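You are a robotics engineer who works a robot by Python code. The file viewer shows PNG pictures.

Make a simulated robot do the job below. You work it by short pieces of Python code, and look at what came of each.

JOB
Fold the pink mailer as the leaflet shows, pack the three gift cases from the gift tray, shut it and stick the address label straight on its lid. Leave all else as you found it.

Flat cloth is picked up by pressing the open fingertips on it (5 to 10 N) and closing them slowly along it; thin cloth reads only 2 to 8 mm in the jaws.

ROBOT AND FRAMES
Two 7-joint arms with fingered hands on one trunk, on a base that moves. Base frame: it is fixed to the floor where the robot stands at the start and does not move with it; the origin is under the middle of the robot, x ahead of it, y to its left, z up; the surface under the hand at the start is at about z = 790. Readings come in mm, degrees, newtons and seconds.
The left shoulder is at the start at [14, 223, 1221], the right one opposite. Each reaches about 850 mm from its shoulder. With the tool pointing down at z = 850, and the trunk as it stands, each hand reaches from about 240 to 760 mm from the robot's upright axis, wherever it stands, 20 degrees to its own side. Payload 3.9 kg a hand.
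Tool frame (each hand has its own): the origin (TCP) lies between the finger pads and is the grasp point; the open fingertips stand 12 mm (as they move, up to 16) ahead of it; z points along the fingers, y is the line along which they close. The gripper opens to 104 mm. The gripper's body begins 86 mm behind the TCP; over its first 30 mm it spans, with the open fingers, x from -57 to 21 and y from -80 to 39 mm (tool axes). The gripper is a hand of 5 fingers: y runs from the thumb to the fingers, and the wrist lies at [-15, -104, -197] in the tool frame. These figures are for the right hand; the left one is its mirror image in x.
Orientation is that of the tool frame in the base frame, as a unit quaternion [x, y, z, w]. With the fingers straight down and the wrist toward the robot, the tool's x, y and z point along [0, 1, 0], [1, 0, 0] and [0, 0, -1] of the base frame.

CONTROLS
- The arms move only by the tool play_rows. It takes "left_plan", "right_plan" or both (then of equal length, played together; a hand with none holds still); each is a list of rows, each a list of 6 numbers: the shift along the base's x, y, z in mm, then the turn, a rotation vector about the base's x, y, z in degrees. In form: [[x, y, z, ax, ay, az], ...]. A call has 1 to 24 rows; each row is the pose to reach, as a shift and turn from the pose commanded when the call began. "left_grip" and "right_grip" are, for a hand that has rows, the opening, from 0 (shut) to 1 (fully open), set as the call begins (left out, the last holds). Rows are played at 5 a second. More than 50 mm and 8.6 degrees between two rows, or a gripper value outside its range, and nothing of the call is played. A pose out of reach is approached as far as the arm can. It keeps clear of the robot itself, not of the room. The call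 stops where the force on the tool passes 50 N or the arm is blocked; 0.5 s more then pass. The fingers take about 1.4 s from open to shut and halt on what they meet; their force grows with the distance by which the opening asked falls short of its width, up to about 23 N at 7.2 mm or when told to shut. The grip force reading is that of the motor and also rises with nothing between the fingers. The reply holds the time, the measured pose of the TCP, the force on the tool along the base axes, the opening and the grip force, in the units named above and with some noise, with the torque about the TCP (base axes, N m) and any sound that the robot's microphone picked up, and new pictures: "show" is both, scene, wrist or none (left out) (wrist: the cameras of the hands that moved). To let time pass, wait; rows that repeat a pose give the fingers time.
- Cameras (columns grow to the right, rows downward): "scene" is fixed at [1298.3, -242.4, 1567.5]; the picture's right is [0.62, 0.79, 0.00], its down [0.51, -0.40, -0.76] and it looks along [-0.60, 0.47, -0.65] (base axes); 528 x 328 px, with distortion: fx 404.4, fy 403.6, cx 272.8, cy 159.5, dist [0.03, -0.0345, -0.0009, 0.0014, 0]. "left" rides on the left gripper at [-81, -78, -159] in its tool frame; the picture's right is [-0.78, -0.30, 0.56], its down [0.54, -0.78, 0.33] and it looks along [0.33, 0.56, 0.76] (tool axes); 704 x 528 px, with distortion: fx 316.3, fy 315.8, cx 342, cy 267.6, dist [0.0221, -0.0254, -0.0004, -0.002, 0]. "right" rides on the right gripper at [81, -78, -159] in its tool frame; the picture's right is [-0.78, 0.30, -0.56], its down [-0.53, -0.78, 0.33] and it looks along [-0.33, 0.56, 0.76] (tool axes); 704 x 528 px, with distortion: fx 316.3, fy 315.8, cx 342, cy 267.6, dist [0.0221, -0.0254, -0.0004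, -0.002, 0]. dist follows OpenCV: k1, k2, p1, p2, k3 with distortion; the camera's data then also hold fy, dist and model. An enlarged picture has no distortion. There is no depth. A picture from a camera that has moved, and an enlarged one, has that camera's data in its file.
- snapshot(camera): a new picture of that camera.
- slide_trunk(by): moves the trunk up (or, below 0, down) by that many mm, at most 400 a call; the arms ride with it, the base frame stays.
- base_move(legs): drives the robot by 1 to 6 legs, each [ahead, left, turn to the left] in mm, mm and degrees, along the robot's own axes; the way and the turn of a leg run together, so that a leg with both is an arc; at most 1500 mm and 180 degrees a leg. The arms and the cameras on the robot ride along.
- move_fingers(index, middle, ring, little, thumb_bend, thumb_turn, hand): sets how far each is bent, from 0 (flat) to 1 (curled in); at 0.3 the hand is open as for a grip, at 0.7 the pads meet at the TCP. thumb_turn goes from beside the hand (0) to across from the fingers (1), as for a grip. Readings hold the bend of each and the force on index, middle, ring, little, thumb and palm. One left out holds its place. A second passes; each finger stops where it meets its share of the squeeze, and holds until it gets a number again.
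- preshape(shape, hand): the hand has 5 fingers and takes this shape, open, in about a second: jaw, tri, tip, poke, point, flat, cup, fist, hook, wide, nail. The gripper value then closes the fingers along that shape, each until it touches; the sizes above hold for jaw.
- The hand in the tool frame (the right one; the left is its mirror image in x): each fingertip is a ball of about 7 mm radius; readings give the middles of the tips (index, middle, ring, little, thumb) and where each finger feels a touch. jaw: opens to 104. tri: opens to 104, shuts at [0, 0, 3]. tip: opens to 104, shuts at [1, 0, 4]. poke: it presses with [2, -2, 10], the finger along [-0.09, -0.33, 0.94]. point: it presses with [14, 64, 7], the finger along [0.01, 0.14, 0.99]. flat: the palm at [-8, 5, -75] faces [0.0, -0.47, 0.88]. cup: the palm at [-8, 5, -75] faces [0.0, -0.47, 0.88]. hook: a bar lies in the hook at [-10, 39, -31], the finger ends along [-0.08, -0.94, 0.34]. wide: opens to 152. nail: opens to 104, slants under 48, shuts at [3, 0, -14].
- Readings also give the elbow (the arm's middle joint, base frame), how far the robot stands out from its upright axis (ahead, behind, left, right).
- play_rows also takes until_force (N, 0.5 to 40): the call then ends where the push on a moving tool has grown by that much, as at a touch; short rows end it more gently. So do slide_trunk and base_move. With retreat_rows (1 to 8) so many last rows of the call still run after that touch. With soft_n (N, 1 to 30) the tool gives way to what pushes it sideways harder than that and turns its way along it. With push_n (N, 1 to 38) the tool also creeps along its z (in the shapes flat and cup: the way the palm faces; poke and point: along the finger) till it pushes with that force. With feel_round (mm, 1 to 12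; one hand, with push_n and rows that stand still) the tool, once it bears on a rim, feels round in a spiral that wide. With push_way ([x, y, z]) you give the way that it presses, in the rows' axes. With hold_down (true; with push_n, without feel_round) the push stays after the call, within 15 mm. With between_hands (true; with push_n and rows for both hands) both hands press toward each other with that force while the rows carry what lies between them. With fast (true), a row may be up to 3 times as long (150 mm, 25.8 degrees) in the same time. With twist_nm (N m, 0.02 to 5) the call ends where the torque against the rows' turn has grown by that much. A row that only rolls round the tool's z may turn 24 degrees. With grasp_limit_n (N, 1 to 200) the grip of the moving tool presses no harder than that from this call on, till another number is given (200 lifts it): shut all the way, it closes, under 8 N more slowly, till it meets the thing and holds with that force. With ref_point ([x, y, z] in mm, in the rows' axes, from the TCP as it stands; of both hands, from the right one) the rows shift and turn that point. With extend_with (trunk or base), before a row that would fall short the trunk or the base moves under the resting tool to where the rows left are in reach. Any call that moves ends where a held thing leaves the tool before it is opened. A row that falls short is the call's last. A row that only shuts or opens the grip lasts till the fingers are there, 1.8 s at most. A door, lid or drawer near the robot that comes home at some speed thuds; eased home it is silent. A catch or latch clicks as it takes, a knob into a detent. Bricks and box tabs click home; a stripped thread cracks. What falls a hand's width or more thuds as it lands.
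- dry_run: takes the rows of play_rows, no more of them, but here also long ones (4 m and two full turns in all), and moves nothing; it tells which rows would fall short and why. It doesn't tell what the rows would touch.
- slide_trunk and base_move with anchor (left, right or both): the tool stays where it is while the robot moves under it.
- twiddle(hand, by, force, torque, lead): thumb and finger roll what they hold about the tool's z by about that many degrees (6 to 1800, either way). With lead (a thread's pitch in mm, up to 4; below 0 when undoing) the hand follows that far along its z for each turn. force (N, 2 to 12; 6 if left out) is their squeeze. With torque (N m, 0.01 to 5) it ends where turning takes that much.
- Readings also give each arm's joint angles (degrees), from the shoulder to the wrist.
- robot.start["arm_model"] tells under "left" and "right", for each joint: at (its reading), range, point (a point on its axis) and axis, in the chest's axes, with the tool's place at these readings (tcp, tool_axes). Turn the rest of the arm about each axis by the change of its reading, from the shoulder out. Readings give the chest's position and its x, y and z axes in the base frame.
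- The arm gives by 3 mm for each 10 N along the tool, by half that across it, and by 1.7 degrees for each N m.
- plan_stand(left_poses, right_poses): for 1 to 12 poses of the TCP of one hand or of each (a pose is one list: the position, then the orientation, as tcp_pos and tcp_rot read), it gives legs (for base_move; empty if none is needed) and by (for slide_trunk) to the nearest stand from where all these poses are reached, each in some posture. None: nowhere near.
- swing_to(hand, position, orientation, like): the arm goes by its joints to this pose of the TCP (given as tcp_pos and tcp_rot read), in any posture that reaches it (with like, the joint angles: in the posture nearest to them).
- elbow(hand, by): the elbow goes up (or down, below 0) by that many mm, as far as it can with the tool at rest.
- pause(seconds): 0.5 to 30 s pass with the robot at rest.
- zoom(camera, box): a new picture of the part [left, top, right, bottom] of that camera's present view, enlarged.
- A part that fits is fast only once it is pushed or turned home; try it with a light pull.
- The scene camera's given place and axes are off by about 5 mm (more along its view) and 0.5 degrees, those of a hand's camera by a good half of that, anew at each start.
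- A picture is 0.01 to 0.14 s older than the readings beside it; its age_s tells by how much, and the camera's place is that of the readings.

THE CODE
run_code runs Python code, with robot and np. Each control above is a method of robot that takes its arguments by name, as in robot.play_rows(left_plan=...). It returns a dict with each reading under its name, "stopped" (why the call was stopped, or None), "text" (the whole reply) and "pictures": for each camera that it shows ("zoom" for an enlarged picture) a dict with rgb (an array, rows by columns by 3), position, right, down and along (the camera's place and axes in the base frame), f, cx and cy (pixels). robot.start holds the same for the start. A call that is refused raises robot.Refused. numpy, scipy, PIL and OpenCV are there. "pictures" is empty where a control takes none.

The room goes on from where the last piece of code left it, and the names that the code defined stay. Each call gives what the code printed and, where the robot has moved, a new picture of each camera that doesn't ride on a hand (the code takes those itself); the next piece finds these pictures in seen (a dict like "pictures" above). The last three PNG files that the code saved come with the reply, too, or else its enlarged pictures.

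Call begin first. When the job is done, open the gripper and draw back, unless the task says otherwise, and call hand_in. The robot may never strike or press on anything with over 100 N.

Request:
begin()

```text
The code runs in /workdir/runs/start0.
time_s: 0.0
left_tcp_pos: [427.6, 407.3, 1027.2]
left_tcp_rot: [0.708, 0.707, -0.001, 0.0]
left_contact_force: [0.5, 0.5, 0.4]
left_moment: [-0.03, 0.0, 0.01]
left_opening: 103.7
left_finger_force: 0.0
left_shape: jaw
left_bend: [0.3, 0.3, 0.3, 0.3, 0.3, 0.97]
left_finger forces: [0.0, 0.1, 0.1, 0.0, 0.1, 0.0]
left_fingertips: [[-5.5, 57.8, 3.1], [11.3, 58.6, 4.7], [28.6, 60.3, 0.3], [43.3, 56.9, -19.3], [-0.2, -58.8, 1.8]]
left_joint angles: [28.5, 25.0, 23.8, 116.7, 29.5, -114.9, -8.7]
left_elbow: [166.7, 369.9, 968.9]
right_tcp_pos: [436.4, -28.8, 1008.3]
right_tcp_rot: [0.707, 0.707, -0.002, 0.0]
right_contact_force: [0.2, 0.5, -0.2]
right_moment: [-0.02, 0.0, 0.02]
right_opening: 103.7
right_finger_force: 0.0
right_shape: jaw
right_bend: [0.3, 0.3, 0.3, 0.3, 0.3, 0.97]
right_finger forces: [0.0, 0.0, 0.1, 0.0, 0.1, 0.0]
right_fingertips: [[5.7, 58.3, 3.0], [-11.1, 59.1, 3.9], [-28.2, 59.2, -0.4], [-42.7, 56.9, -18.8], [-0.5, -59.1, 1.6]]
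right_joint angles: [74.8, 24.3, -76.0, 117.0, -137.5, 100.2, -98.0]
right_elbow: [308.8, -343.3, 1142.4]
trunk travel left (down, up): [-335.0, 56.0]
robot x, y, heading: [5.1, 0.5, 0.2]
stands out: [512.0, 345.0, 470.0, 404.0]
chest position: [-25.9, 0.9, 1220.7]
chest axes: [[0.9999, 0.0, -0.0138], [0.0, 1.0, -0.0011], [0.0138, 0.0011, 0.9999]]
at 0 s; pictures: scene
```

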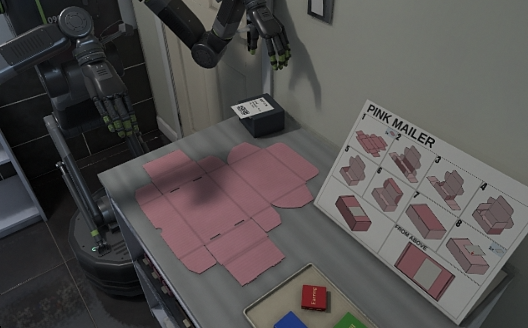

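```python
from PIL import Image
import cv2, json
def save(p, name, scale=1):
    im = Image.fromarray(np.asarray(p['rgb']).astype(np.uint8))
    if scale!=1: im = im.resize((int(im.width*scale), int(im.height*scale)), Image.LANCZOS)
    im.save(name)
print(robot.start.keys())
print({k:(v if k!='rgb' else v.shape) for k,v in robot.start['pictures']['scene'].items()})
print(robot.start['arm_model'])
r=robot.zoom(camera='scene', box=[310,90,528,328]); save(r['pictures']['zoom'],'a.png'); print(r['text']); print(r['pictures']['zoom']['rgb'].shape)
r=robot.snapshot(camera='left'); save(r['pictures']['left'],'b.png')
r=robot.snapshot(camera='right'); save(r['pictures']['right'],'c.png')
```

```text
dict_keys(['stopped', 'text', 'time_s', 'left_tcp_pos', 'left_tcp_rot', 'left_contact_force', 'left_moment', 'left_opening', 'left_finger_force', 'left_shape', 'left_bend', 'left_finger forces', 'left_fingertips', 'left_joint angles', 'left_elbow', 'right_tcp_pos', 'right_tcp_rot', 'right_contact_force', 'right_moment', 'right_opening', 'right_finger_force', 'right_shape', 'right_bend', 'right_finger forces', 'right_fingertips', 'right_joint angles', 'right_elbow', 'trunk travel left (down, up)', 'robot x, y, heading', 'stands out', 'chest position', 'chest axes', 'pictures', 'arm_model'])
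{'position': array([1298.3, -242.4, 1567.5]), 'right': array([0.618 , 0.7862, 0.    ]), 'down': array([ 0.5125, -0.4028, -0.7583]), 'along': array([-0.5962,  0.4686, -0.6519]), 'f': 404.4, 'cx': 272.8, 'cy': 159.5, 'fy': 403.6, 'dist': array([ 0.03  , -0.0345, -0.0009,  0.0014,  0.    ]), 'model': 'radial', 'age_s': 0.041, 'rgb': (328, 528, 3)}
{'left': {'at': [28.52, 25.0, 23.82, 116.66, 29.5, -114.94, -8.7], 'range': [[-66.0, 170.0], [-23.0, 147.0], [-147.0, 147.0], [2.0, 144.0], [-164.0, 164.0], [-115.0, 115.0], [-172.0, 172.0]], 'point': [[38.7, 152.2, 0.8], [38.7, 221.7, 0.8], [81.3, 263.4, -77.3], [195.2, 367.8, -248.0], [253.0, 391.9, -171.5], [345.6, 419.9, 9.9], [379.3, 419.9, -33.6]], 'axis': [[0.0, -1.0, -0.0011], [0.8781, -0.0005, 0.4784], [-0.4336, -0.4235, 0.7954], [0.5396, -0.8289, -0.1473], [-0.4505, -0.1365, -0.8823], [0.1193, -0.9886, 0.092], [-0.6124, -0.0003, 0.7906]], 'slides': [False, False, False, False, False, False, False], 'tcp': [452.7, 405.0, -186.0], 'tool_axes': [[0.0002, 1.0, 0.0006], [0.9999, -0.0002, 0.0133], [0.0133, 0.0006, -0.9999]]}, 'right': {'at': [74.8, 24.25, -76.0, 117.01, -137.54, 100.2, -97.98], 'range': [[-66.0, 170.0], [-23.0, 147.0], [-147.0, 147.0], [2.0, 144.0], [-164.0, 164.0], [-115.0, 115.0], [-172.0, 172.0]], 'point': [[38.7, -154.9, 0.4], [38.7, -224.4, 0.4], [125.2, -264.7, -23.1], [336.0, -341.1, -75.2], [355.7, -246.1, -56.5], [355.5, -45.7, -10.4], [389.2, -45.7, -53.9]], 'axis': [[0.0, -1.0, -0.0011], [-0.2612, 0.001, -0.9653], [0.8801, -0.4105, -0.2386], [0.1576, -0.2216, 0.9623], [-0.0006, 0.9745, 0.2245], [-0.7829, 0.1392, -0.6064], [0.6124, 0.0008, -0.7905]], 'slides': [False, False, False, False, False, False, False], 'tcp': [462.6, -30.5, -206.2], 'tool_axes': [[-0.0003, 1.0, 0.0009], [0.9999, 0.0003, 0.0133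], [0.0133, 0.0009, -0.9999]]}}
1.38 times; it has an f, cx and cy of its own
(328, 528, 3)
at 0 s; pictures: a.png, b.png, c.png
```

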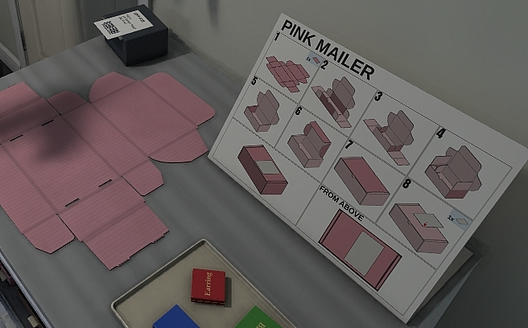

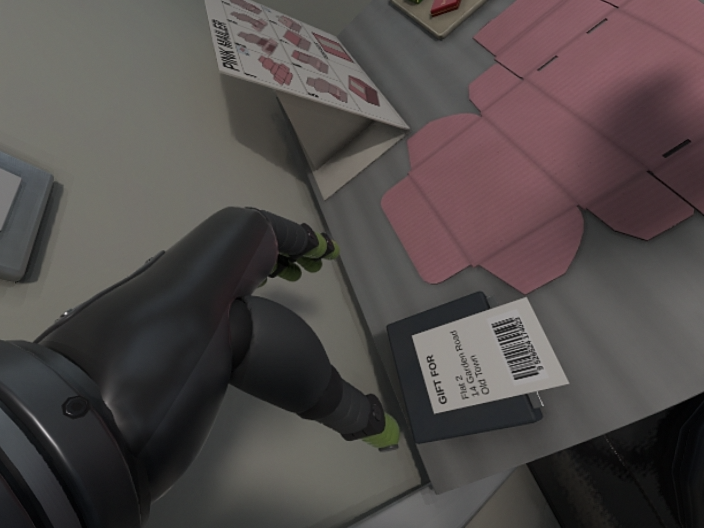

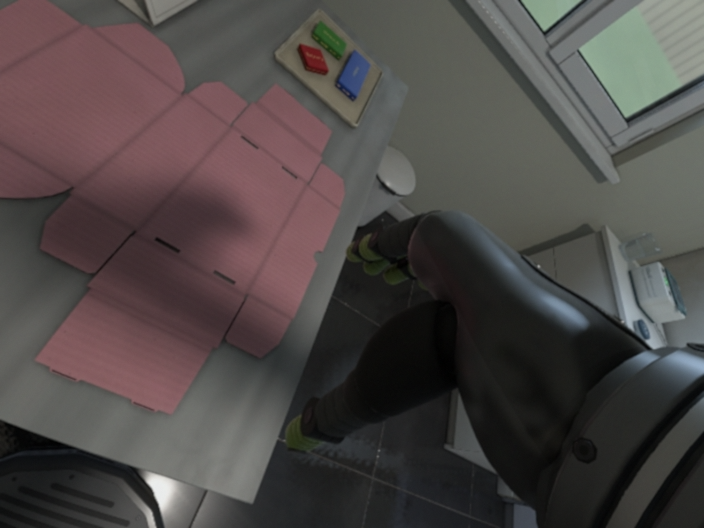

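```python
def z(cam, box, name, scale=2):
    r=robot.zoom(camera=cam, box=box); p=r['pictures']['zoom']; save(p,name,scale); return p
z('scene',[330,110,418,165+20],'a.png')
z('scene',[410,150,520,235],'b.png')
z('scene',[325,150,435,235],'c.png')
```

```text
at 0 s; pictures: a.png, b.png, c.png
```

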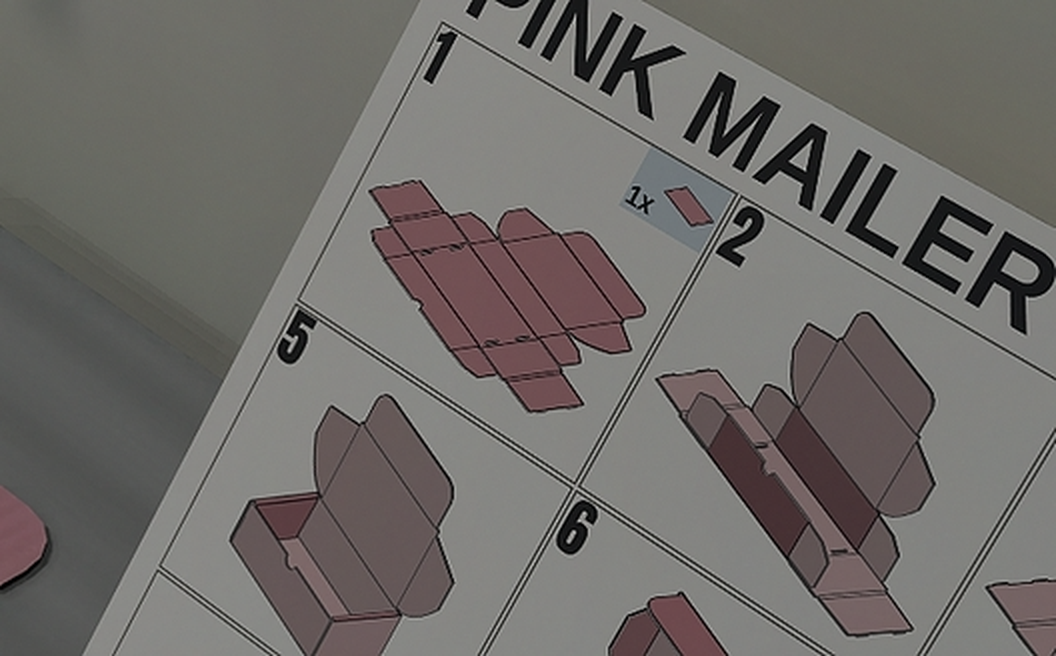

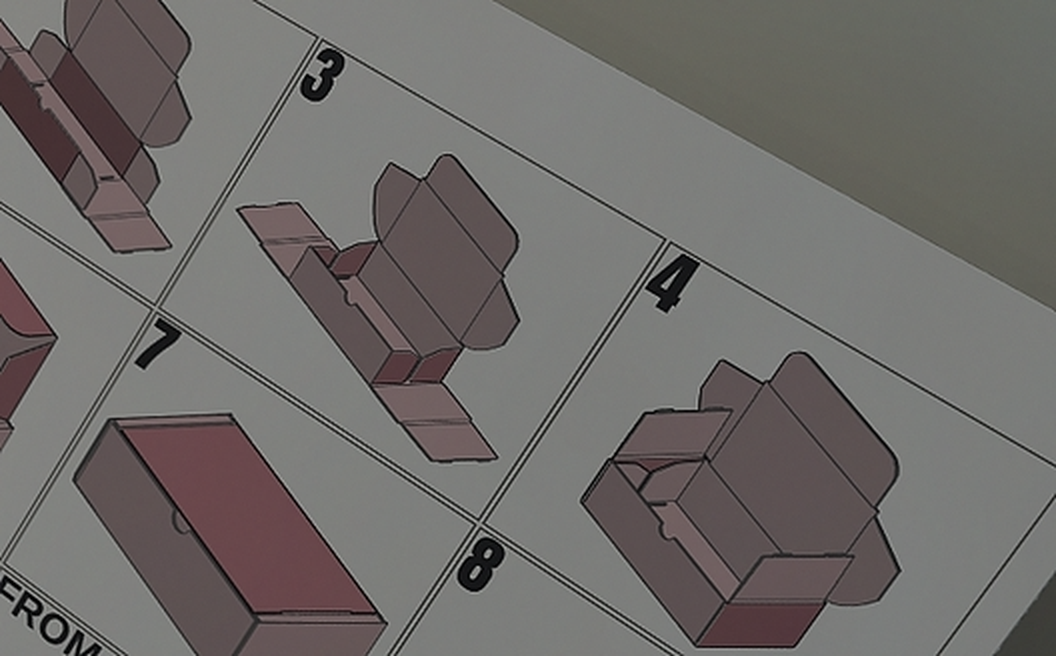

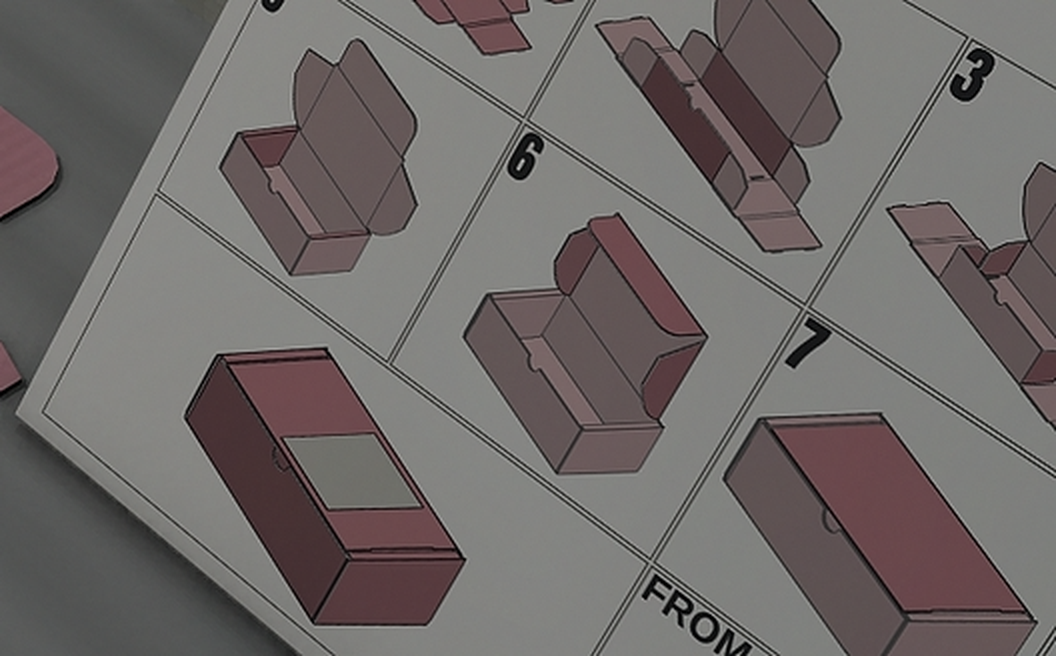

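```python
z('scene',[395,190,505,280],'a.png')
z('scene',[380,225,480,305],'b.png')
z('scene',[110,120,330,300],'c.png')
```

```text
at 0 s; pictures: a.png, b.png, c.png
```

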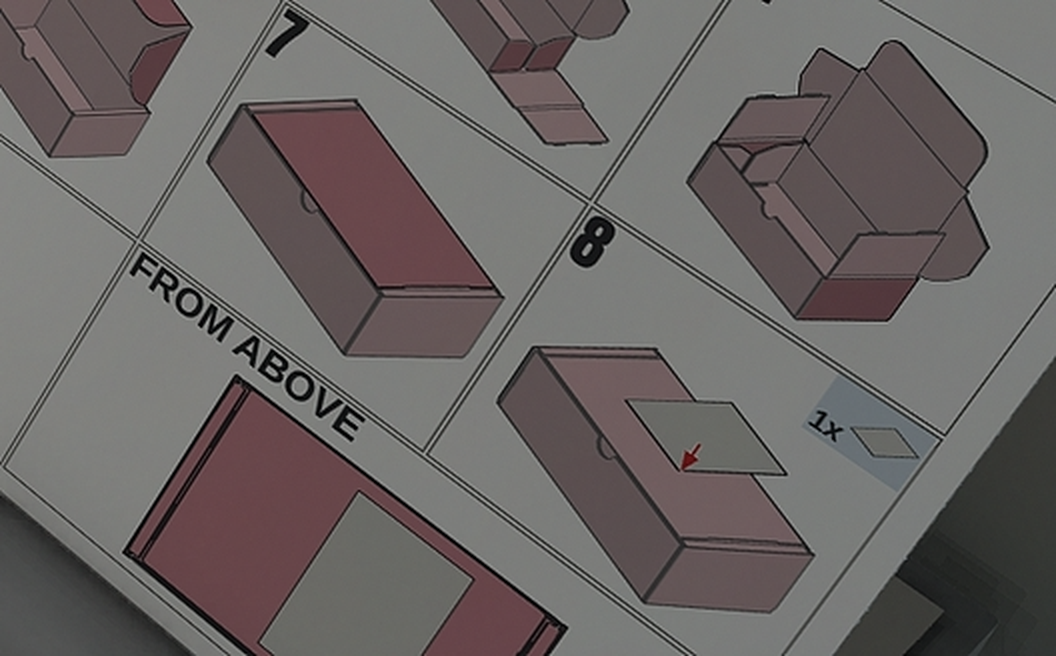

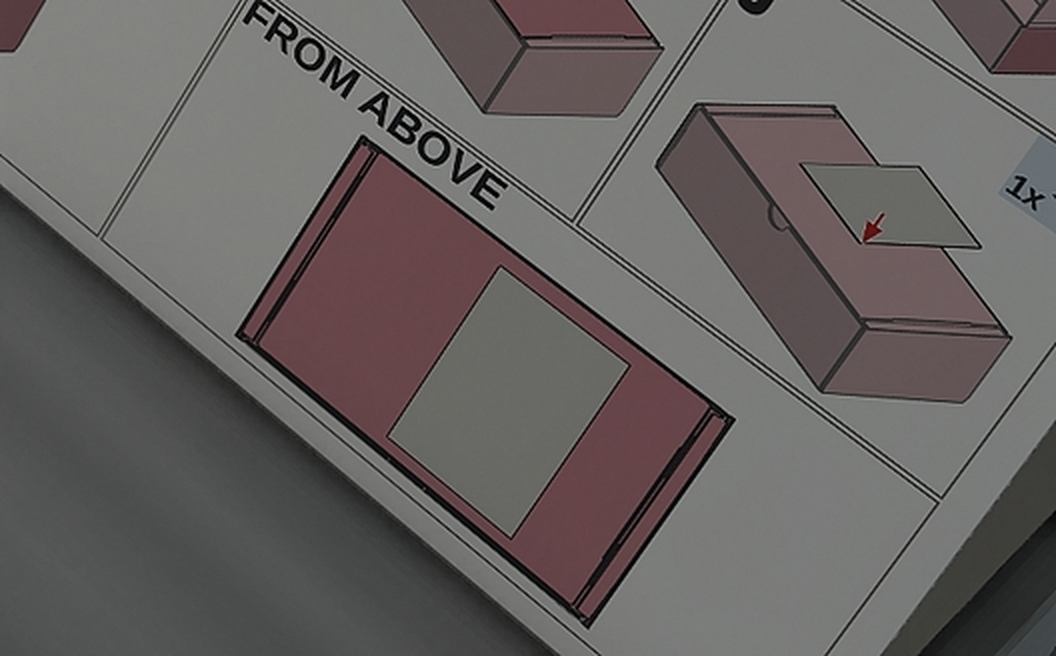

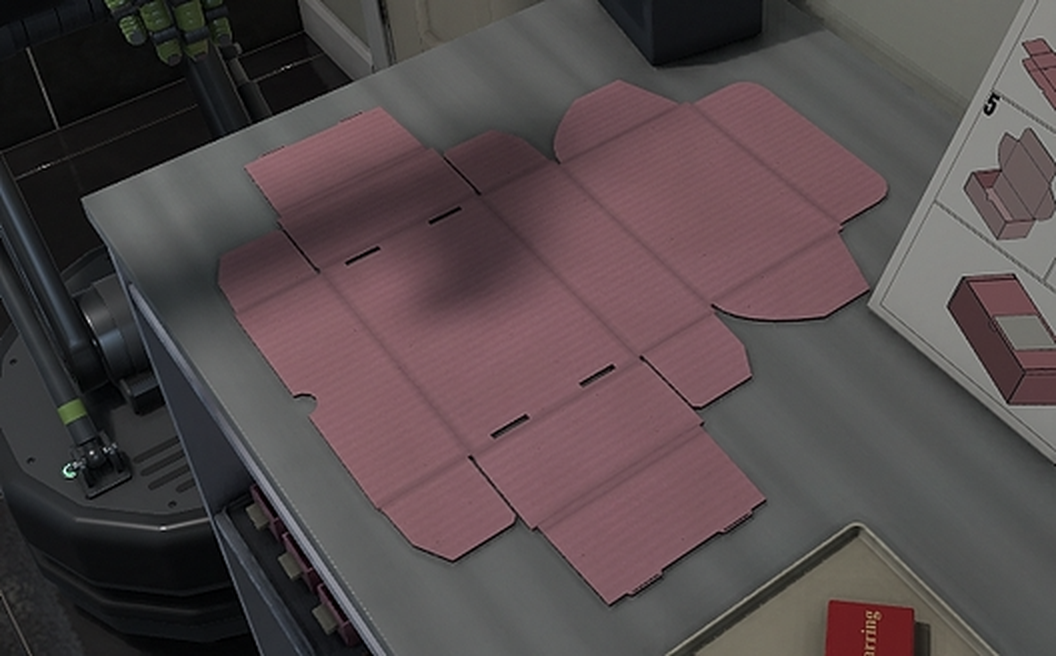

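```python
from scipy.spatial.transform import Rotation as Rot
from PIL import ImageDraw
np.set_printoptions(precision=1, suppress=True, linewidth=200)
def cam(p):
    R=np.array([p['right'],p['down'],p['along']],float)
    K=np.array([[p['f'],0,p['cx']],[0,p.get('fy',p['f']) or p['f'],p['cy']],[0,0,1]],float)
    d=p.get('dist',None); d=np.zeros(5) if d is None else np.array(d,float)
    return np.array(p['position'],float),R,K,d
def proj(p,X):
    c,R,K,d=cam(p); X=np.atleast_2d(np.array(X,float)); Y=(X-c)@R.T
    x=Y[:,0]/Y[:,2]; y=Y[:,1]/Y[:,2]; r2=x*x+y*y
    k=1+d[0]*r2+d[1]*r2*r2+d[4]*r2**3
    xd=x*k+2*d[2]*x*y+d[3]*(r2+2*x*x); yd=y*k+d[2]*(r2+2*y*y)+2*d[3]*x*y
    uv=np.stack([K[0,0]*xd+K[0,2],K[1,1]*yd+K[1,2]],1)
    uv[(Y[:,2]<=1)|(r2>3)]=-1e4
    return uv
def ray(p,uv):
    c,R,K,d=cam(p)
    n=cv2.undistortPoints(np.array(uv,float).reshape(-1,1,2),K,d).reshape(-1,2)
    v=np.c_[n,np.ones(len(n))]@R
    return c,v/np.linalg.norm(v,axis=1,keepdims=True)
def back(p,uv,zz):
    c,v=ray(p,uv); t=(zz-c[2])/v[:,2]; return c+v*t[:,None]
def tri(obs):
    A=np.zeros((3,3));b=np.zeros(3);L=[]
    for p,uv in obs:
        c,v=ray(p,uv);v=v[0];M=np.eye(3)-np.outer(v,v);A+=M;b+=M@c;L.append((M,c))
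    X=np.linalg.solve(A,b); return X,[round(float(np.linalg.norm(M@(X-c))),1) for M,c in L]
def ortho(p,xr,yr,zz,s=2,name=None,grid=50,gain=1.4):
    xs=np.arange(xr[0],xr[1],1/s); ys=np.arange(yr[1],yr[0],-1/s)
    X,Y=np.meshgrid(xs,ys); uv=proj(p,np.c_[X.ravel(),Y.ravel(),np.full(X.size,zz)])
    im=cv2.remap(np.asarray(p['rgb']).astype(np.uint8),uv[:,0].reshape(X.shape).astype(np.float32),uv[:,1].reshape(X.shape).astype(np.float32),cv2.INTER_CUBIC)
    im=np.clip(im*gain,0,255).astype(np.uint8)
    I=Image.fromarray(im); D=ImageDraw.Draw(I,'RGBA')
    if grid:
        for x in range(int(np.ceil(xr[0]/grid)*grid),int(xr[1]),grid):
            D.line([((x-xr[0])*s,0),((x-xr[0])*s,I.height)],fill=(0,255,255,70)); D.text(((x-xr[0])*s+2,2),str(x),fill=(255,255,0,255))
        for y in range(int(np.ceil(yr[0]/grid)*grid),int(yr[1]),grid):
            D.line([(0,(yr[1]-y)*s),(I.width,(yr[1]-y)*s)],fill=(0,255,255,70)); D.text((2,(yr[1]-y)*s+2),str(y),fill=(255,255,0,255))
    if name: I.save(name)
    return I
S0=robot.snapshot(camera='scene')['pictures']['scene']
L0=robot.snapshot(camera='left')['pictures']['left']
R0=robot.snapshot(camera='right')['pictures']['right']
ortho(S0,(200,1150),(-200,500),790,1.2,'a.png')
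ortho(L0,(200,1150),(-200,500),790,1.2,'b.png')
ortho(R0,(200,1150),(-200,500),790,1.2,'c.png')
```

```text
at 0 s; pictures: a.png, b.png, c.png
```

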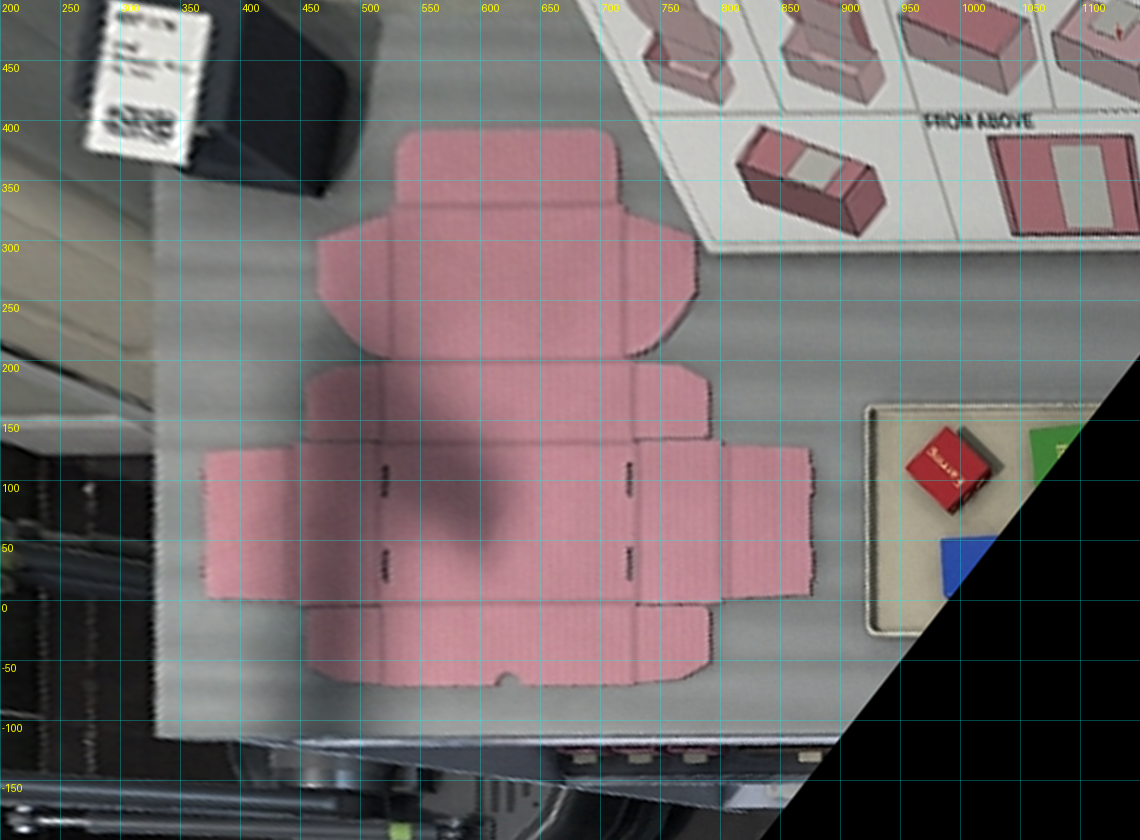

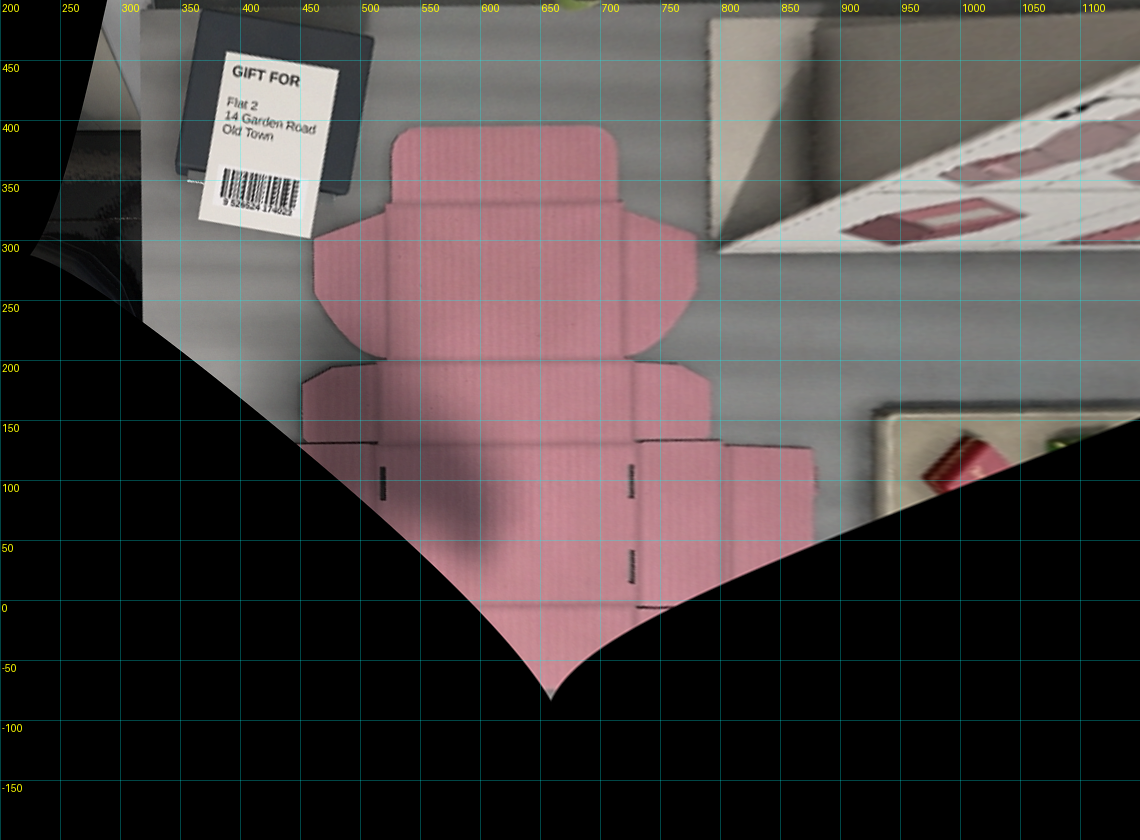

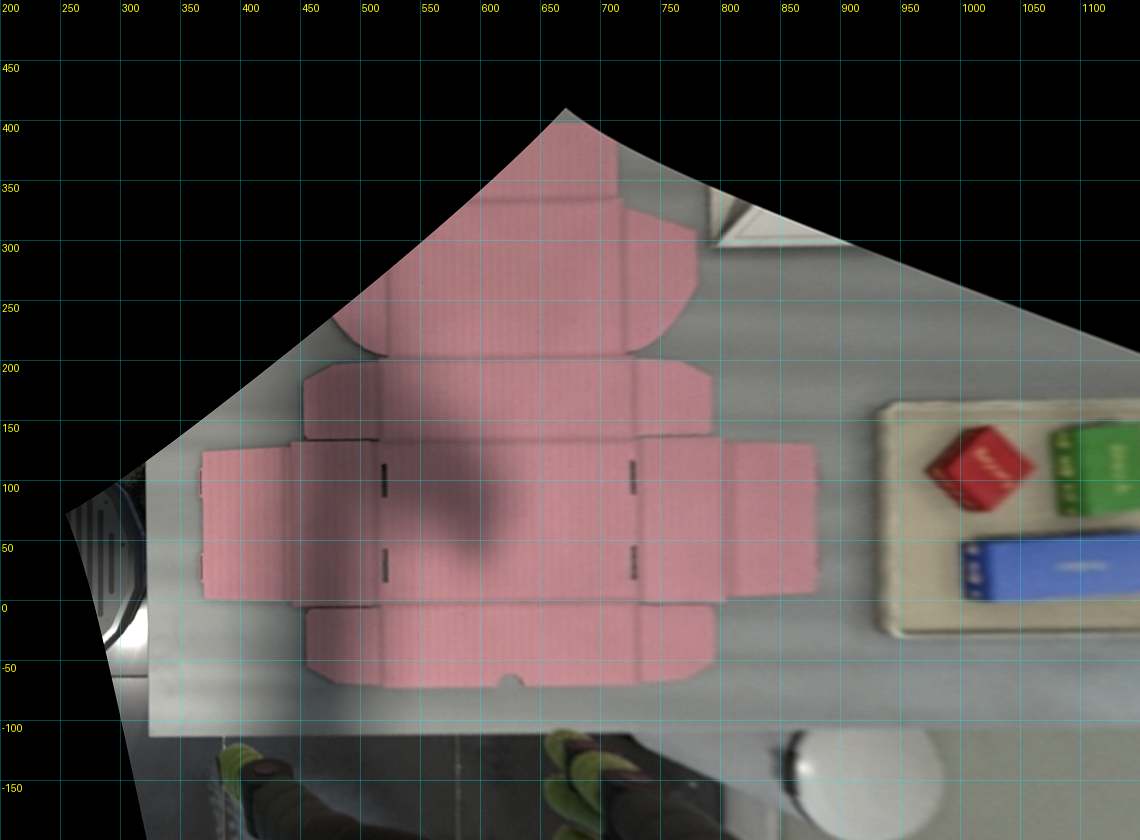

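```python
ortho(R0,(-600,2200),(-2000,600),0,0.35,'a.png',grid=200,gain=2)
ortho(S0,(-1200,1200),(-1000,1000),0,0.45,'b.png',grid=200,gain=2)
z('scene',[90,200,250,328],'c.png')
```

```text
at 0 s; pictures: a.png, b.png, c.png
```

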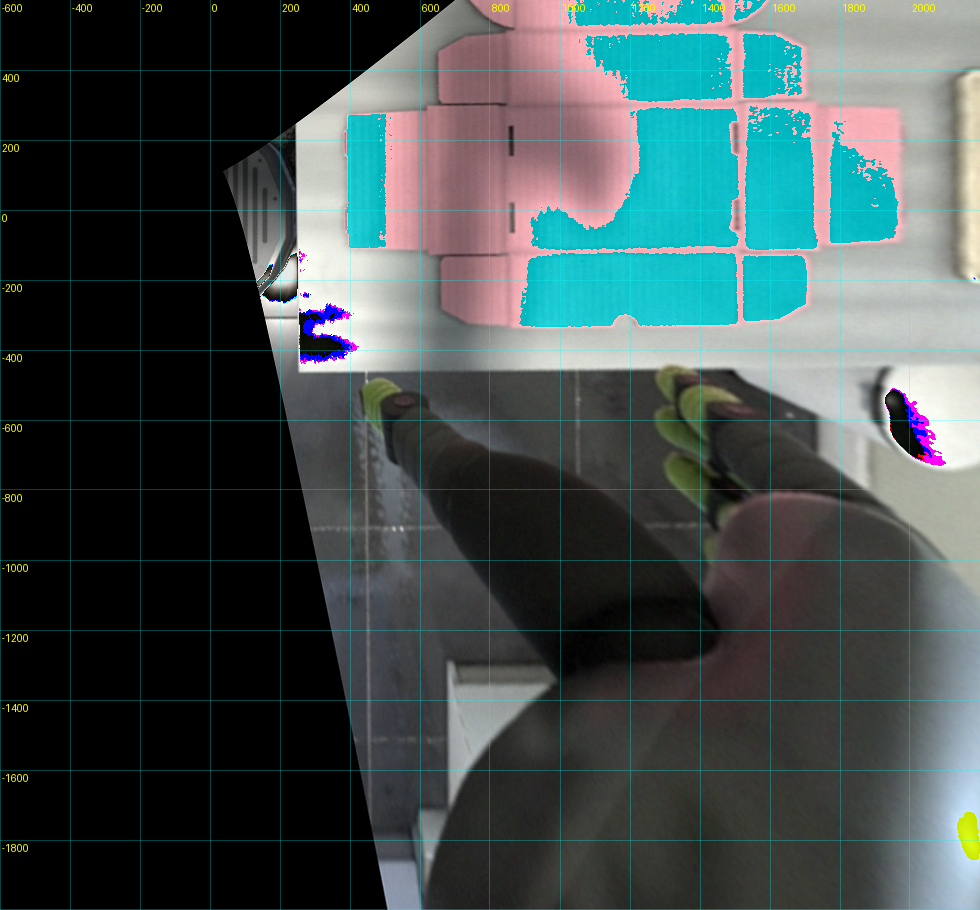

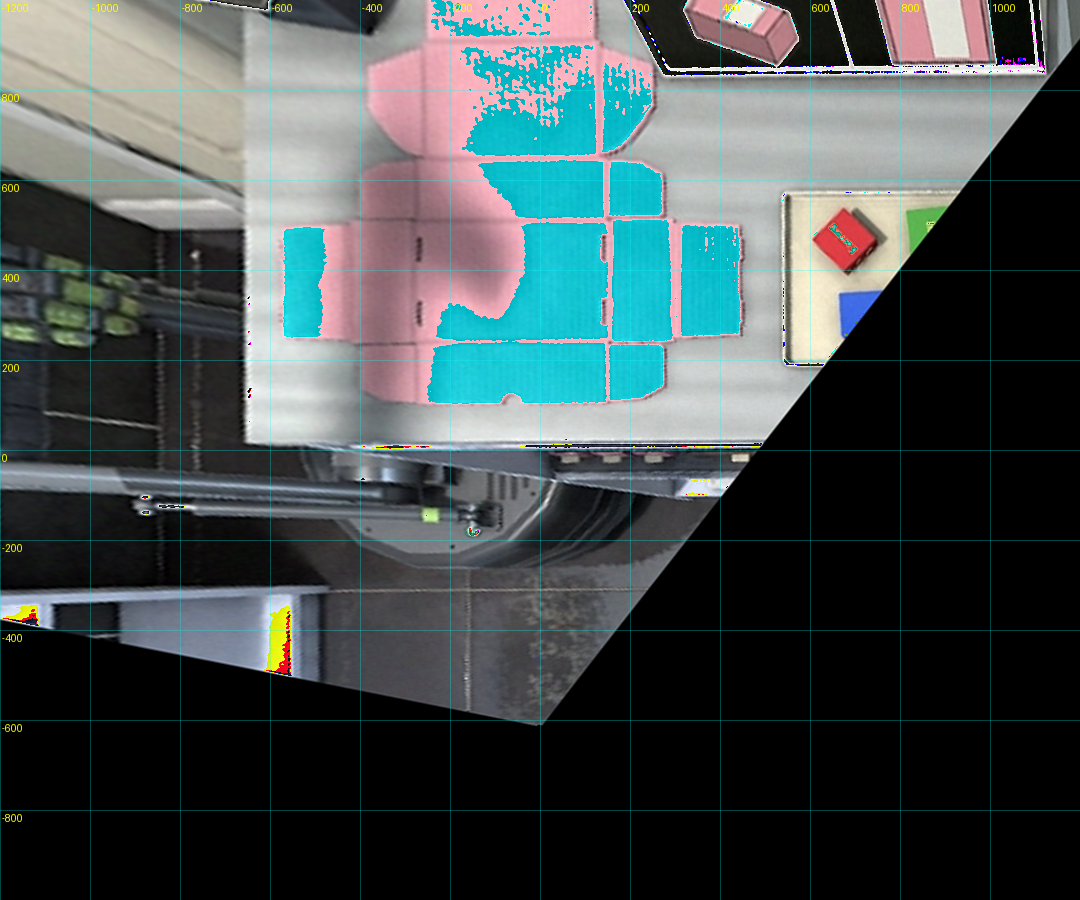

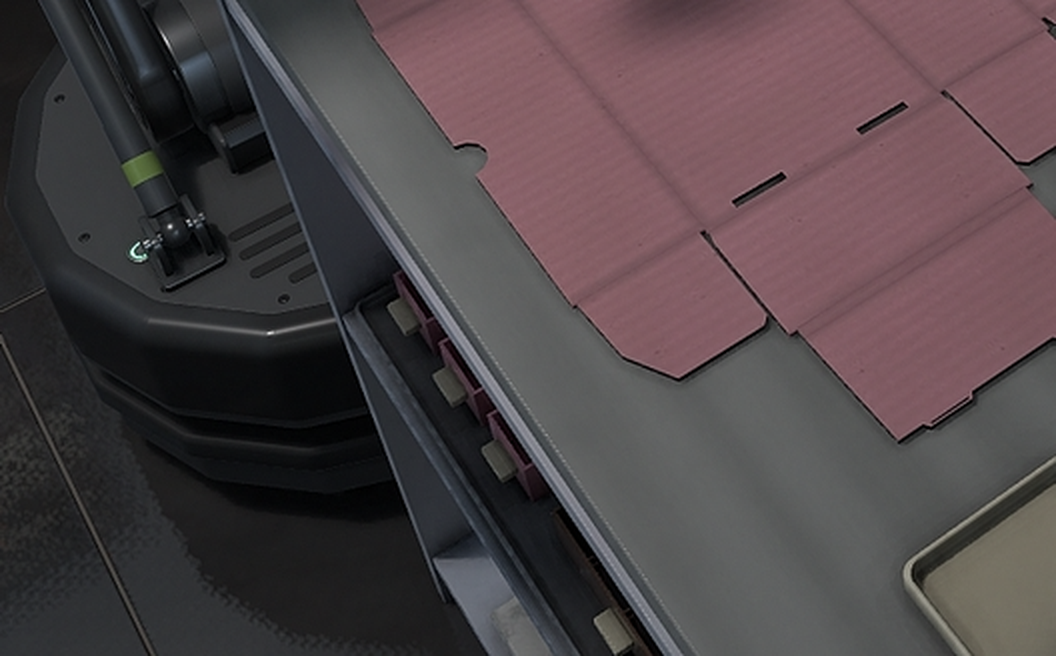

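```python
def ortho(p,xr,yr,zz,s=2,name=None,grid=50,gain=1.4):
    xs=np.arange(xr[0],xr[1],1/s); ys=np.arange(yr[1],yr[0],-1/s)
    X,Y=np.meshgrid(xs,ys); uv=proj(p,np.c_[X.ravel(),Y.ravel(),np.full(X.size,zz)])
    im=cv2.remap(np.asarray(p['rgb']).astype(np.uint8),uv[:,0].reshape(X.shape).astype(np.float32),uv[:,1].reshape(X.shape).astype(np.float32),cv2.INTER_CUBIC)
    im=np.clip(im.astype(float)*gain,0,255).astype(np.uint8)
    I=Image.fromarray(im); D=ImageDraw.Draw(I,'RGBA')
    if grid:
        for x in range(int(np.ceil(xr[0]/grid)*grid),int(xr[1]),grid):
            D.line([((x-xr[0])*s,0),((x-xr[0])*s,I.height)],fill=(0,255,255,70)); D.text(((x-xr[0])*s+2,2),str(x),fill=(255,255,0,255))
        for y in range(int(np.ceil(yr[0]/grid)*grid),int(yr[1]),grid):
            D.line([(0,(yr[1]-y)*s),(I.width,(yr[1]-y)*s)],fill=(0,255,255,70)); D.text((2,(yr[1]-y)*s+2),str(y),fill=(255,255,0,255))
    if name: I.save(name)
    return I
def save(p, name, scale=1, gain=1.4):
    im = Image.fromarray(np.clip(np.asarray(p['rgb']).astype(float)*gain,0,255).astype(np.uint8))
    if scale!=1: im = im.resize((int(im.width*scale), int(im.height*scale)), Image.LANCZOS)
    im.save(name)
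ST=dict(robot.start)
def upd(r):
    for k,v in r.items():
        if k not in('pictures',): ST[k]=v
    return r
def pose(h): return np.array(ST[h+'_tcp_pos'],float), Rot.from_quat(ST[h+'_tcp_rot'])
def rz(a): return Rot.from_euler('z',a,degrees=True)
def rx(a): return Rot.from_euler('x',a,degrees=True)
def ry(a): return Rot.from_euler('y',a,degrees=True)
DOWN=Rot.from_matrix(np.array([[0,1,0],[1,0,0],[0,0,-1]],float).T)
r=upd(robot.play_rows(right_plan=[[0,-20*i,10*i,0,0,-7*i] for i in range(1,11)],show='wrist'))
print(r['text'])
p=r['pictures']['right']; save(p,'a.png',1.3,2)
ortho(p,(-800,2000),(-2200,300),0,0.35,'b.png',grid=200,gain=2)
```

```text
time_s: 2.5
left_tcp_pos: [427.3, 407.4, 1026.8]
left_tcp_rot: [0.708, 0.707, -0.002, 0.0]
left_contact_force: [0.6, -0.1, -0.1]
left_moment: [-0.01, 0.0, -0.01]
left_opening: 103.7
left_finger_force: 0.1
left_shape: jaw
left_bend: [0.3, 0.3, 0.3, 0.3, 0.3, 0.97]
left_finger forces: [0.0, 0.0, 0.0, 0.0, 0.0, 0.0]
left_fingertips: [[-5.5, 57.8, 3.1], [11.3, 58.6, 4.7], [28.6, 60.3, 0.3], [43.3, 56.9, -19.3], [-0.2, -58.8, 1.8]]
left_joint angles: [28.2, 24.9, 23.8, 116.5, 29.4, -114.6, -8.8]
left_elbow: [169.2, 368.2, 973.0]
right_tcp_pos: [436.5, -229.4, 1106.5]
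right_tcp_rot: [0.985, 0.173, 0.0, -0.002]
right_contact_force: [0.3, -0.6, -0.6]
right_moment: [-0.01, 0.01, 0.01]
right_opening: 103.7
right_finger_force: 0.1
right_shape: jaw
right_bend: [0.3, 0.3, 0.3, 0.3, 0.3, 0.97]
right_finger forces: [0.0, 0.0, 0.0, 0.0, 0.0, 0.1]
right_fingertips: [[5.7, 58.3, 3.0], [-11.1, 59.1, 3.9], [-28.2, 59.2, -0.4], [-42.7, 56.9, -18.8], [-0.5, -59.1, 1.6]]
right_joint angles: [111.4, 39.3, -100.2, 111.0, -99.1, 114.8, -45.0]
right_elbow: [266.9, -412.6, 1312.9]
right joints allow a turn about the tool's z of: [240.0, -110.0]
trunk travel left (down, up): [-335.0, 56.0]
robot x, y, heading: [5.1, 0.5, 0.2]
stands out: [502.0, 344.0, 469.0, 483.0]
chest position: [-25.5, 0.2, 1222.5]
chest axes: [[0.9999, 0.0, -0.013], [0.0, 1.0, -0.0003], [0.013, 0.0003, 0.9999]]
at 3 s; pictures: scene, a.png, b.png
```

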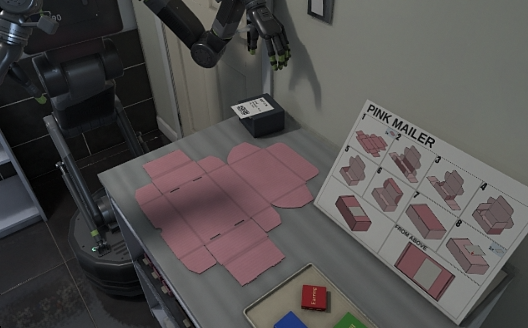

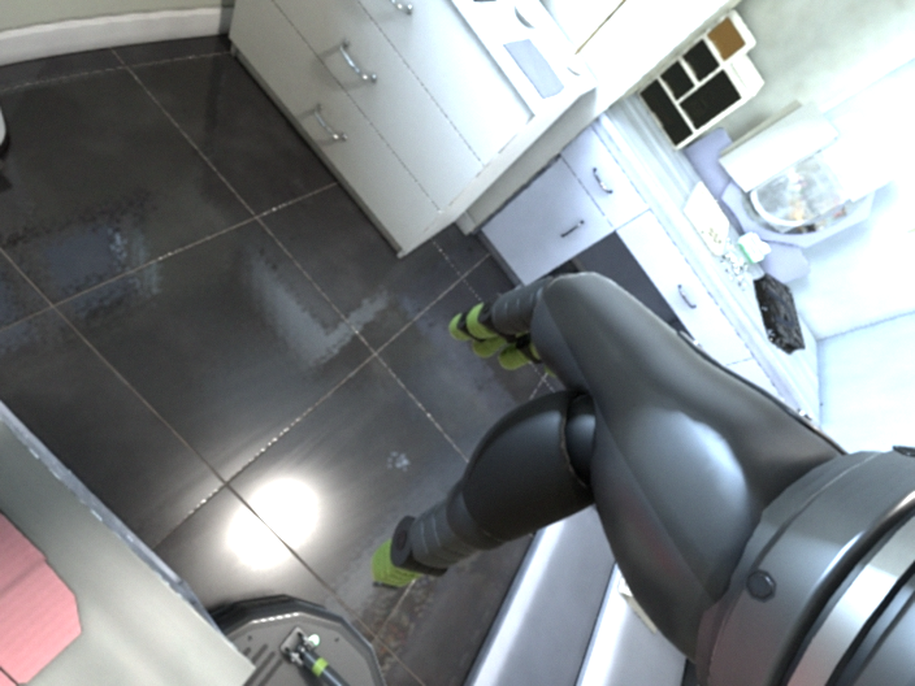

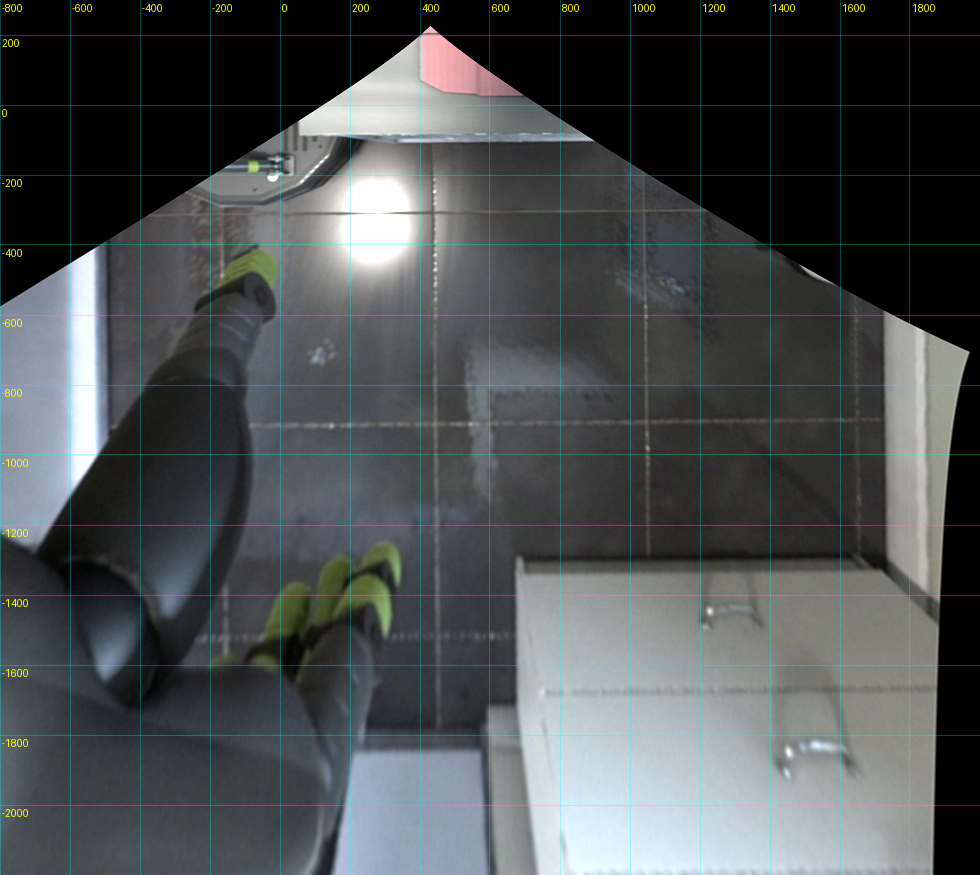

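```python
def brief(r,hs=('left','right')):
    s=f"t={r['time_s']} stop={r['stopped']}"
    for h in hs:
        s+=f"\n {h}: p={np.array(r[h+'_tcp_pos'])} q={r[h+'_tcp_rot']} F={np.array(r[h+'_contact_force'])} open={r[h+'_opening']} ff={r[h+'_finger forces']}"
    for k in r:
        if 'sound' in k or 'heard' in k or 'short' in k: s+=f"\n {k}: {r[k]}"
    print(s)
r=upd(robot.play_rows(right_plan=[[0,15*i,-5*i,0,0,7*i] for i in range(1,11)]))
r=upd(robot.base_move(legs=[[0,-680,0]])); print(r['robot x, y, heading'], r['stopped'], r['stands out'])
r=upd(robot.base_move(legs=[[615,0,0]])); print(r['robot x, y, heading'], r['stopped'])
r=upd(robot.base_move(legs=[[0,0,90]])); print(r['robot x, y, heading'], r['stopped'])
print(r['text'])
save(robot.snapshot(camera='left')['pictures']['left'],'a.png')
save(robot.snapshot(camera='right')['pictures']['right'],'b.png')
```

```text
[4.2, -671.6, 1.2] None [511.0, 345.0, 469.0, 457.0]
[609.2, -658.8, 2.0] None
[610.9, -659.4, 91.7] None
time_s: 17.9
left_tcp_pos: [192.3, -240.4, 1026.5]
left_tcp_rot: [-0.013, 1.0, 0.0, 0.002]
left_contact_force: [0.0, 0.1, -0.2]
left_moment: [0.02, -0.03, -0.03]
left_opening: 103.7
left_finger_force: 0.0
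left_shape: jaw
left_bend: [0.3, 0.3, 0.3, 0.3, 0.3, 0.97]
left_finger forces: [0.1, 0.0, 0.1, 0.0, 0.0, 0.1]
left_fingertips: [[-5.5, 57.8, 3.1], [11.3, 58.6, 4.7], [28.6, 60.3, 0.3], [43.3, 56.9, -19.3], [-0.2, -58.8, 1.8]]
left_joint angles: [28.7, 25.0, 23.8, 116.6, 29.6, -115.0, -8.6]
left_elbow: [236.2, -496.0, 967.3]
right_tcp_pos: [678.8, -218.6, 1058.6]
right_tcp_rot: [-0.012, 1.0, -0.001, 0.002]
right_contact_force: [-0.4, -0.5, 0.1]
right_moment: [0.0, 0.0, 0.0]
right_opening: 103.7
right_finger_force: 0.0
right_shape: jaw
right_bend: [0.3, 0.3, 0.3, 0.3, 0.3, 0.97]
right_finger forces: [0.0, 0.1, 0.0, 0.1, 0.0, 0.1]
right_fingertips: [[5.7, 58.3, 3.0], [-11.1, 59.1, 3.9], [-28.2, 59.2, -0.4], [-42.7, 56.9, -18.8], [-0.5, -59.1, 1.6]]
right_joint angles: [114.1, 33.2, -108.6, 121.7, -114.1, 74.9, -86.2]
right_elbow: [988.6, -370.5, 1326.9]
trunk travel left (down, up): [-334.0, 57.0]
robot x, y, heading: [610.9, -659.4, 91.7]
stands out: [511.0, 345.0, 470.0, 456.0]
chest position: [608.8, -680.3, 1219.6]
chest axes: [[-0.0259, 0.9996, -0.014], [-0.9997, -0.0259, -0.001], [-0.0014, 0.0139, 0.9999]]
at 18 s; pictures: scene, a.png, b.png
```

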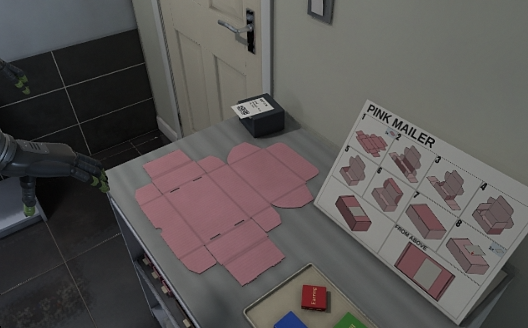

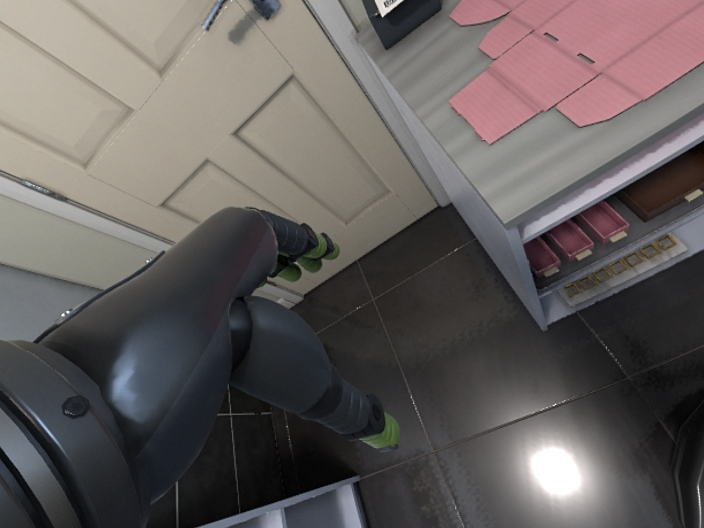

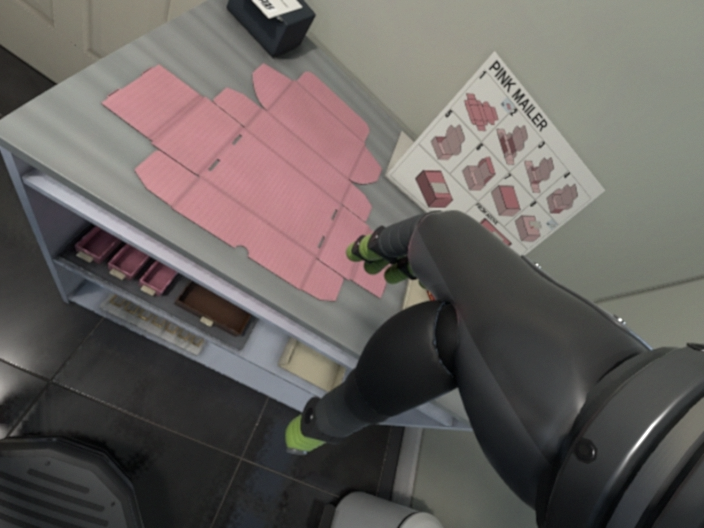

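```python
AM=robot.start['arm_model']
def chest():
    return np.array(ST['chest position'],float), np.array(ST['chest axes'],float).T
def fk(h,q,full=False):
    m=AM[h]; R=np.eye(3); t=np.zeros(3); pts=[]; axs=[]
    for i in range(7):
        a=np.array(m['axis'][i]); p=np.array(m['point'][i])
        pts.append(R@p+t); axs.append(R@a)
        Ri=Rot.from_rotvec(a/np.linalg.norm(a)*np.radians(q[i]-m['at'][i])).as_matrix()
        t=R@(p-Ri@p)+t; R=R@Ri
    P=R@np.array(m['tcp'])+t; T=R@np.array(m['tool_axes']).T
    c,C=chest()
    if full: return C@P+c, C@T, np.array(pts)@C.T+c, np.array(axs)@C.T
    return C@P+c, C@T
def ik(h,p,R,q0,it=100):
    q=np.array(q0,float); rng=np.array(AM[h]['range']); Rm=R.as_matrix()
    for k in range(it):
        P,T,pts,axs=fk(h,q,True)
        e=np.r_[(p-P)/300,Rot.from_matrix(Rm@T.T).as_rotvec()]
        if np.linalg.norm(e)<1e-3: break
        J=np.r_[np.cross(axs,P-pts).T/300,axs.T]
        dq=J.T@np.linalg.solve(J@J.T+1e-3*np.eye(6),e)
        dq*=min(1,0.3/np.abs(dq).max())
        q=np.clip(q+np.degrees(dq),rng[:,0]+2,rng[:,1]-2)
    return q,np.linalg.norm(e),pts
for h in('left','right'): print(fk(h,ST[h+'_joint angles'])[0], ST[h+'_tcp_pos'])
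r=upd(robot.preshape(shape='nail',hand='right')); print(r['right_fingertips'],r['right_bend'],r['right_opening'])
for g in (0.45,0.3,0.15,0):
    r=upd(robot.play_rows(right_plan=[[0]*6]*2,right_grip=g)); print(g,r['right_fingertips'],r['right_bend'],r['right_opening'])
    if g==0.3:
        save(robot.snapshot(camera='right')['pictures']['right'],'a.png')
        z('right',[270,230,430,410],'b.png')
z('right',[270,230,430,410],'c.png')
```

```text
[ 192.9 -240.3 1027.8] [192.3, -240.4, 1026.5]
[ 680.4 -219.1 1058.8] [678.8, -218.6, 1058.6]
[[1.5, 57.5, 3.6], [-8.7, -3.4, -46.5], [-25.0, -6.8, -53.2], [-36.5, -8.8, -58.4], [-0.5, -59.1, 1.6]] [0.31, 0.92, 0.93, 0.93, 0.3, 0.97] 103.3
0.45 [[0.8, 29.5, -13.8], [-8.5, -3.2, -47.2], [-24.5, -6.9, -56.0], [-36.8, -7.4, -62.4], [1.6, -31.2, -13.8]] [0.61, 0.93, 0.95, 0.96, 0.39, 1.0] 47.5
0.3 [[2.3, 22.2, -14.0], [-8.5, -3.2, -47.2], [-24.5, -6.9, -56.0], [-36.8, -7.4, -62.4], [2.3, -23.0, -15.1]] [0.7, 0.93, 0.95, 0.96, 0.5, 1.0] 30.1
0.15 [[2.5, 14.0, -13.7], [-9.5, -3.6, -48.0], [-24.4, -7.6, -55.3], [-36.5, -8.8, -62.2], [3.0, -14.6, -15.1]] [0.73, 0.93, 0.95, 0.96, 0.5, 1.0] 14.9
0 [[5.8, 3.5, -14.4], [-8.7, -3.1, -49.5], [-24.9, -7.5, -56.7], [-36.3, -7.5, -64.6], [2.4, -5.6, -16.3]] [0.77, 0.94, 0.96, 0.97, 0.51, 1.0] 0.0
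at 26 s; pictures: scene, a.png, b.png, c.png
```

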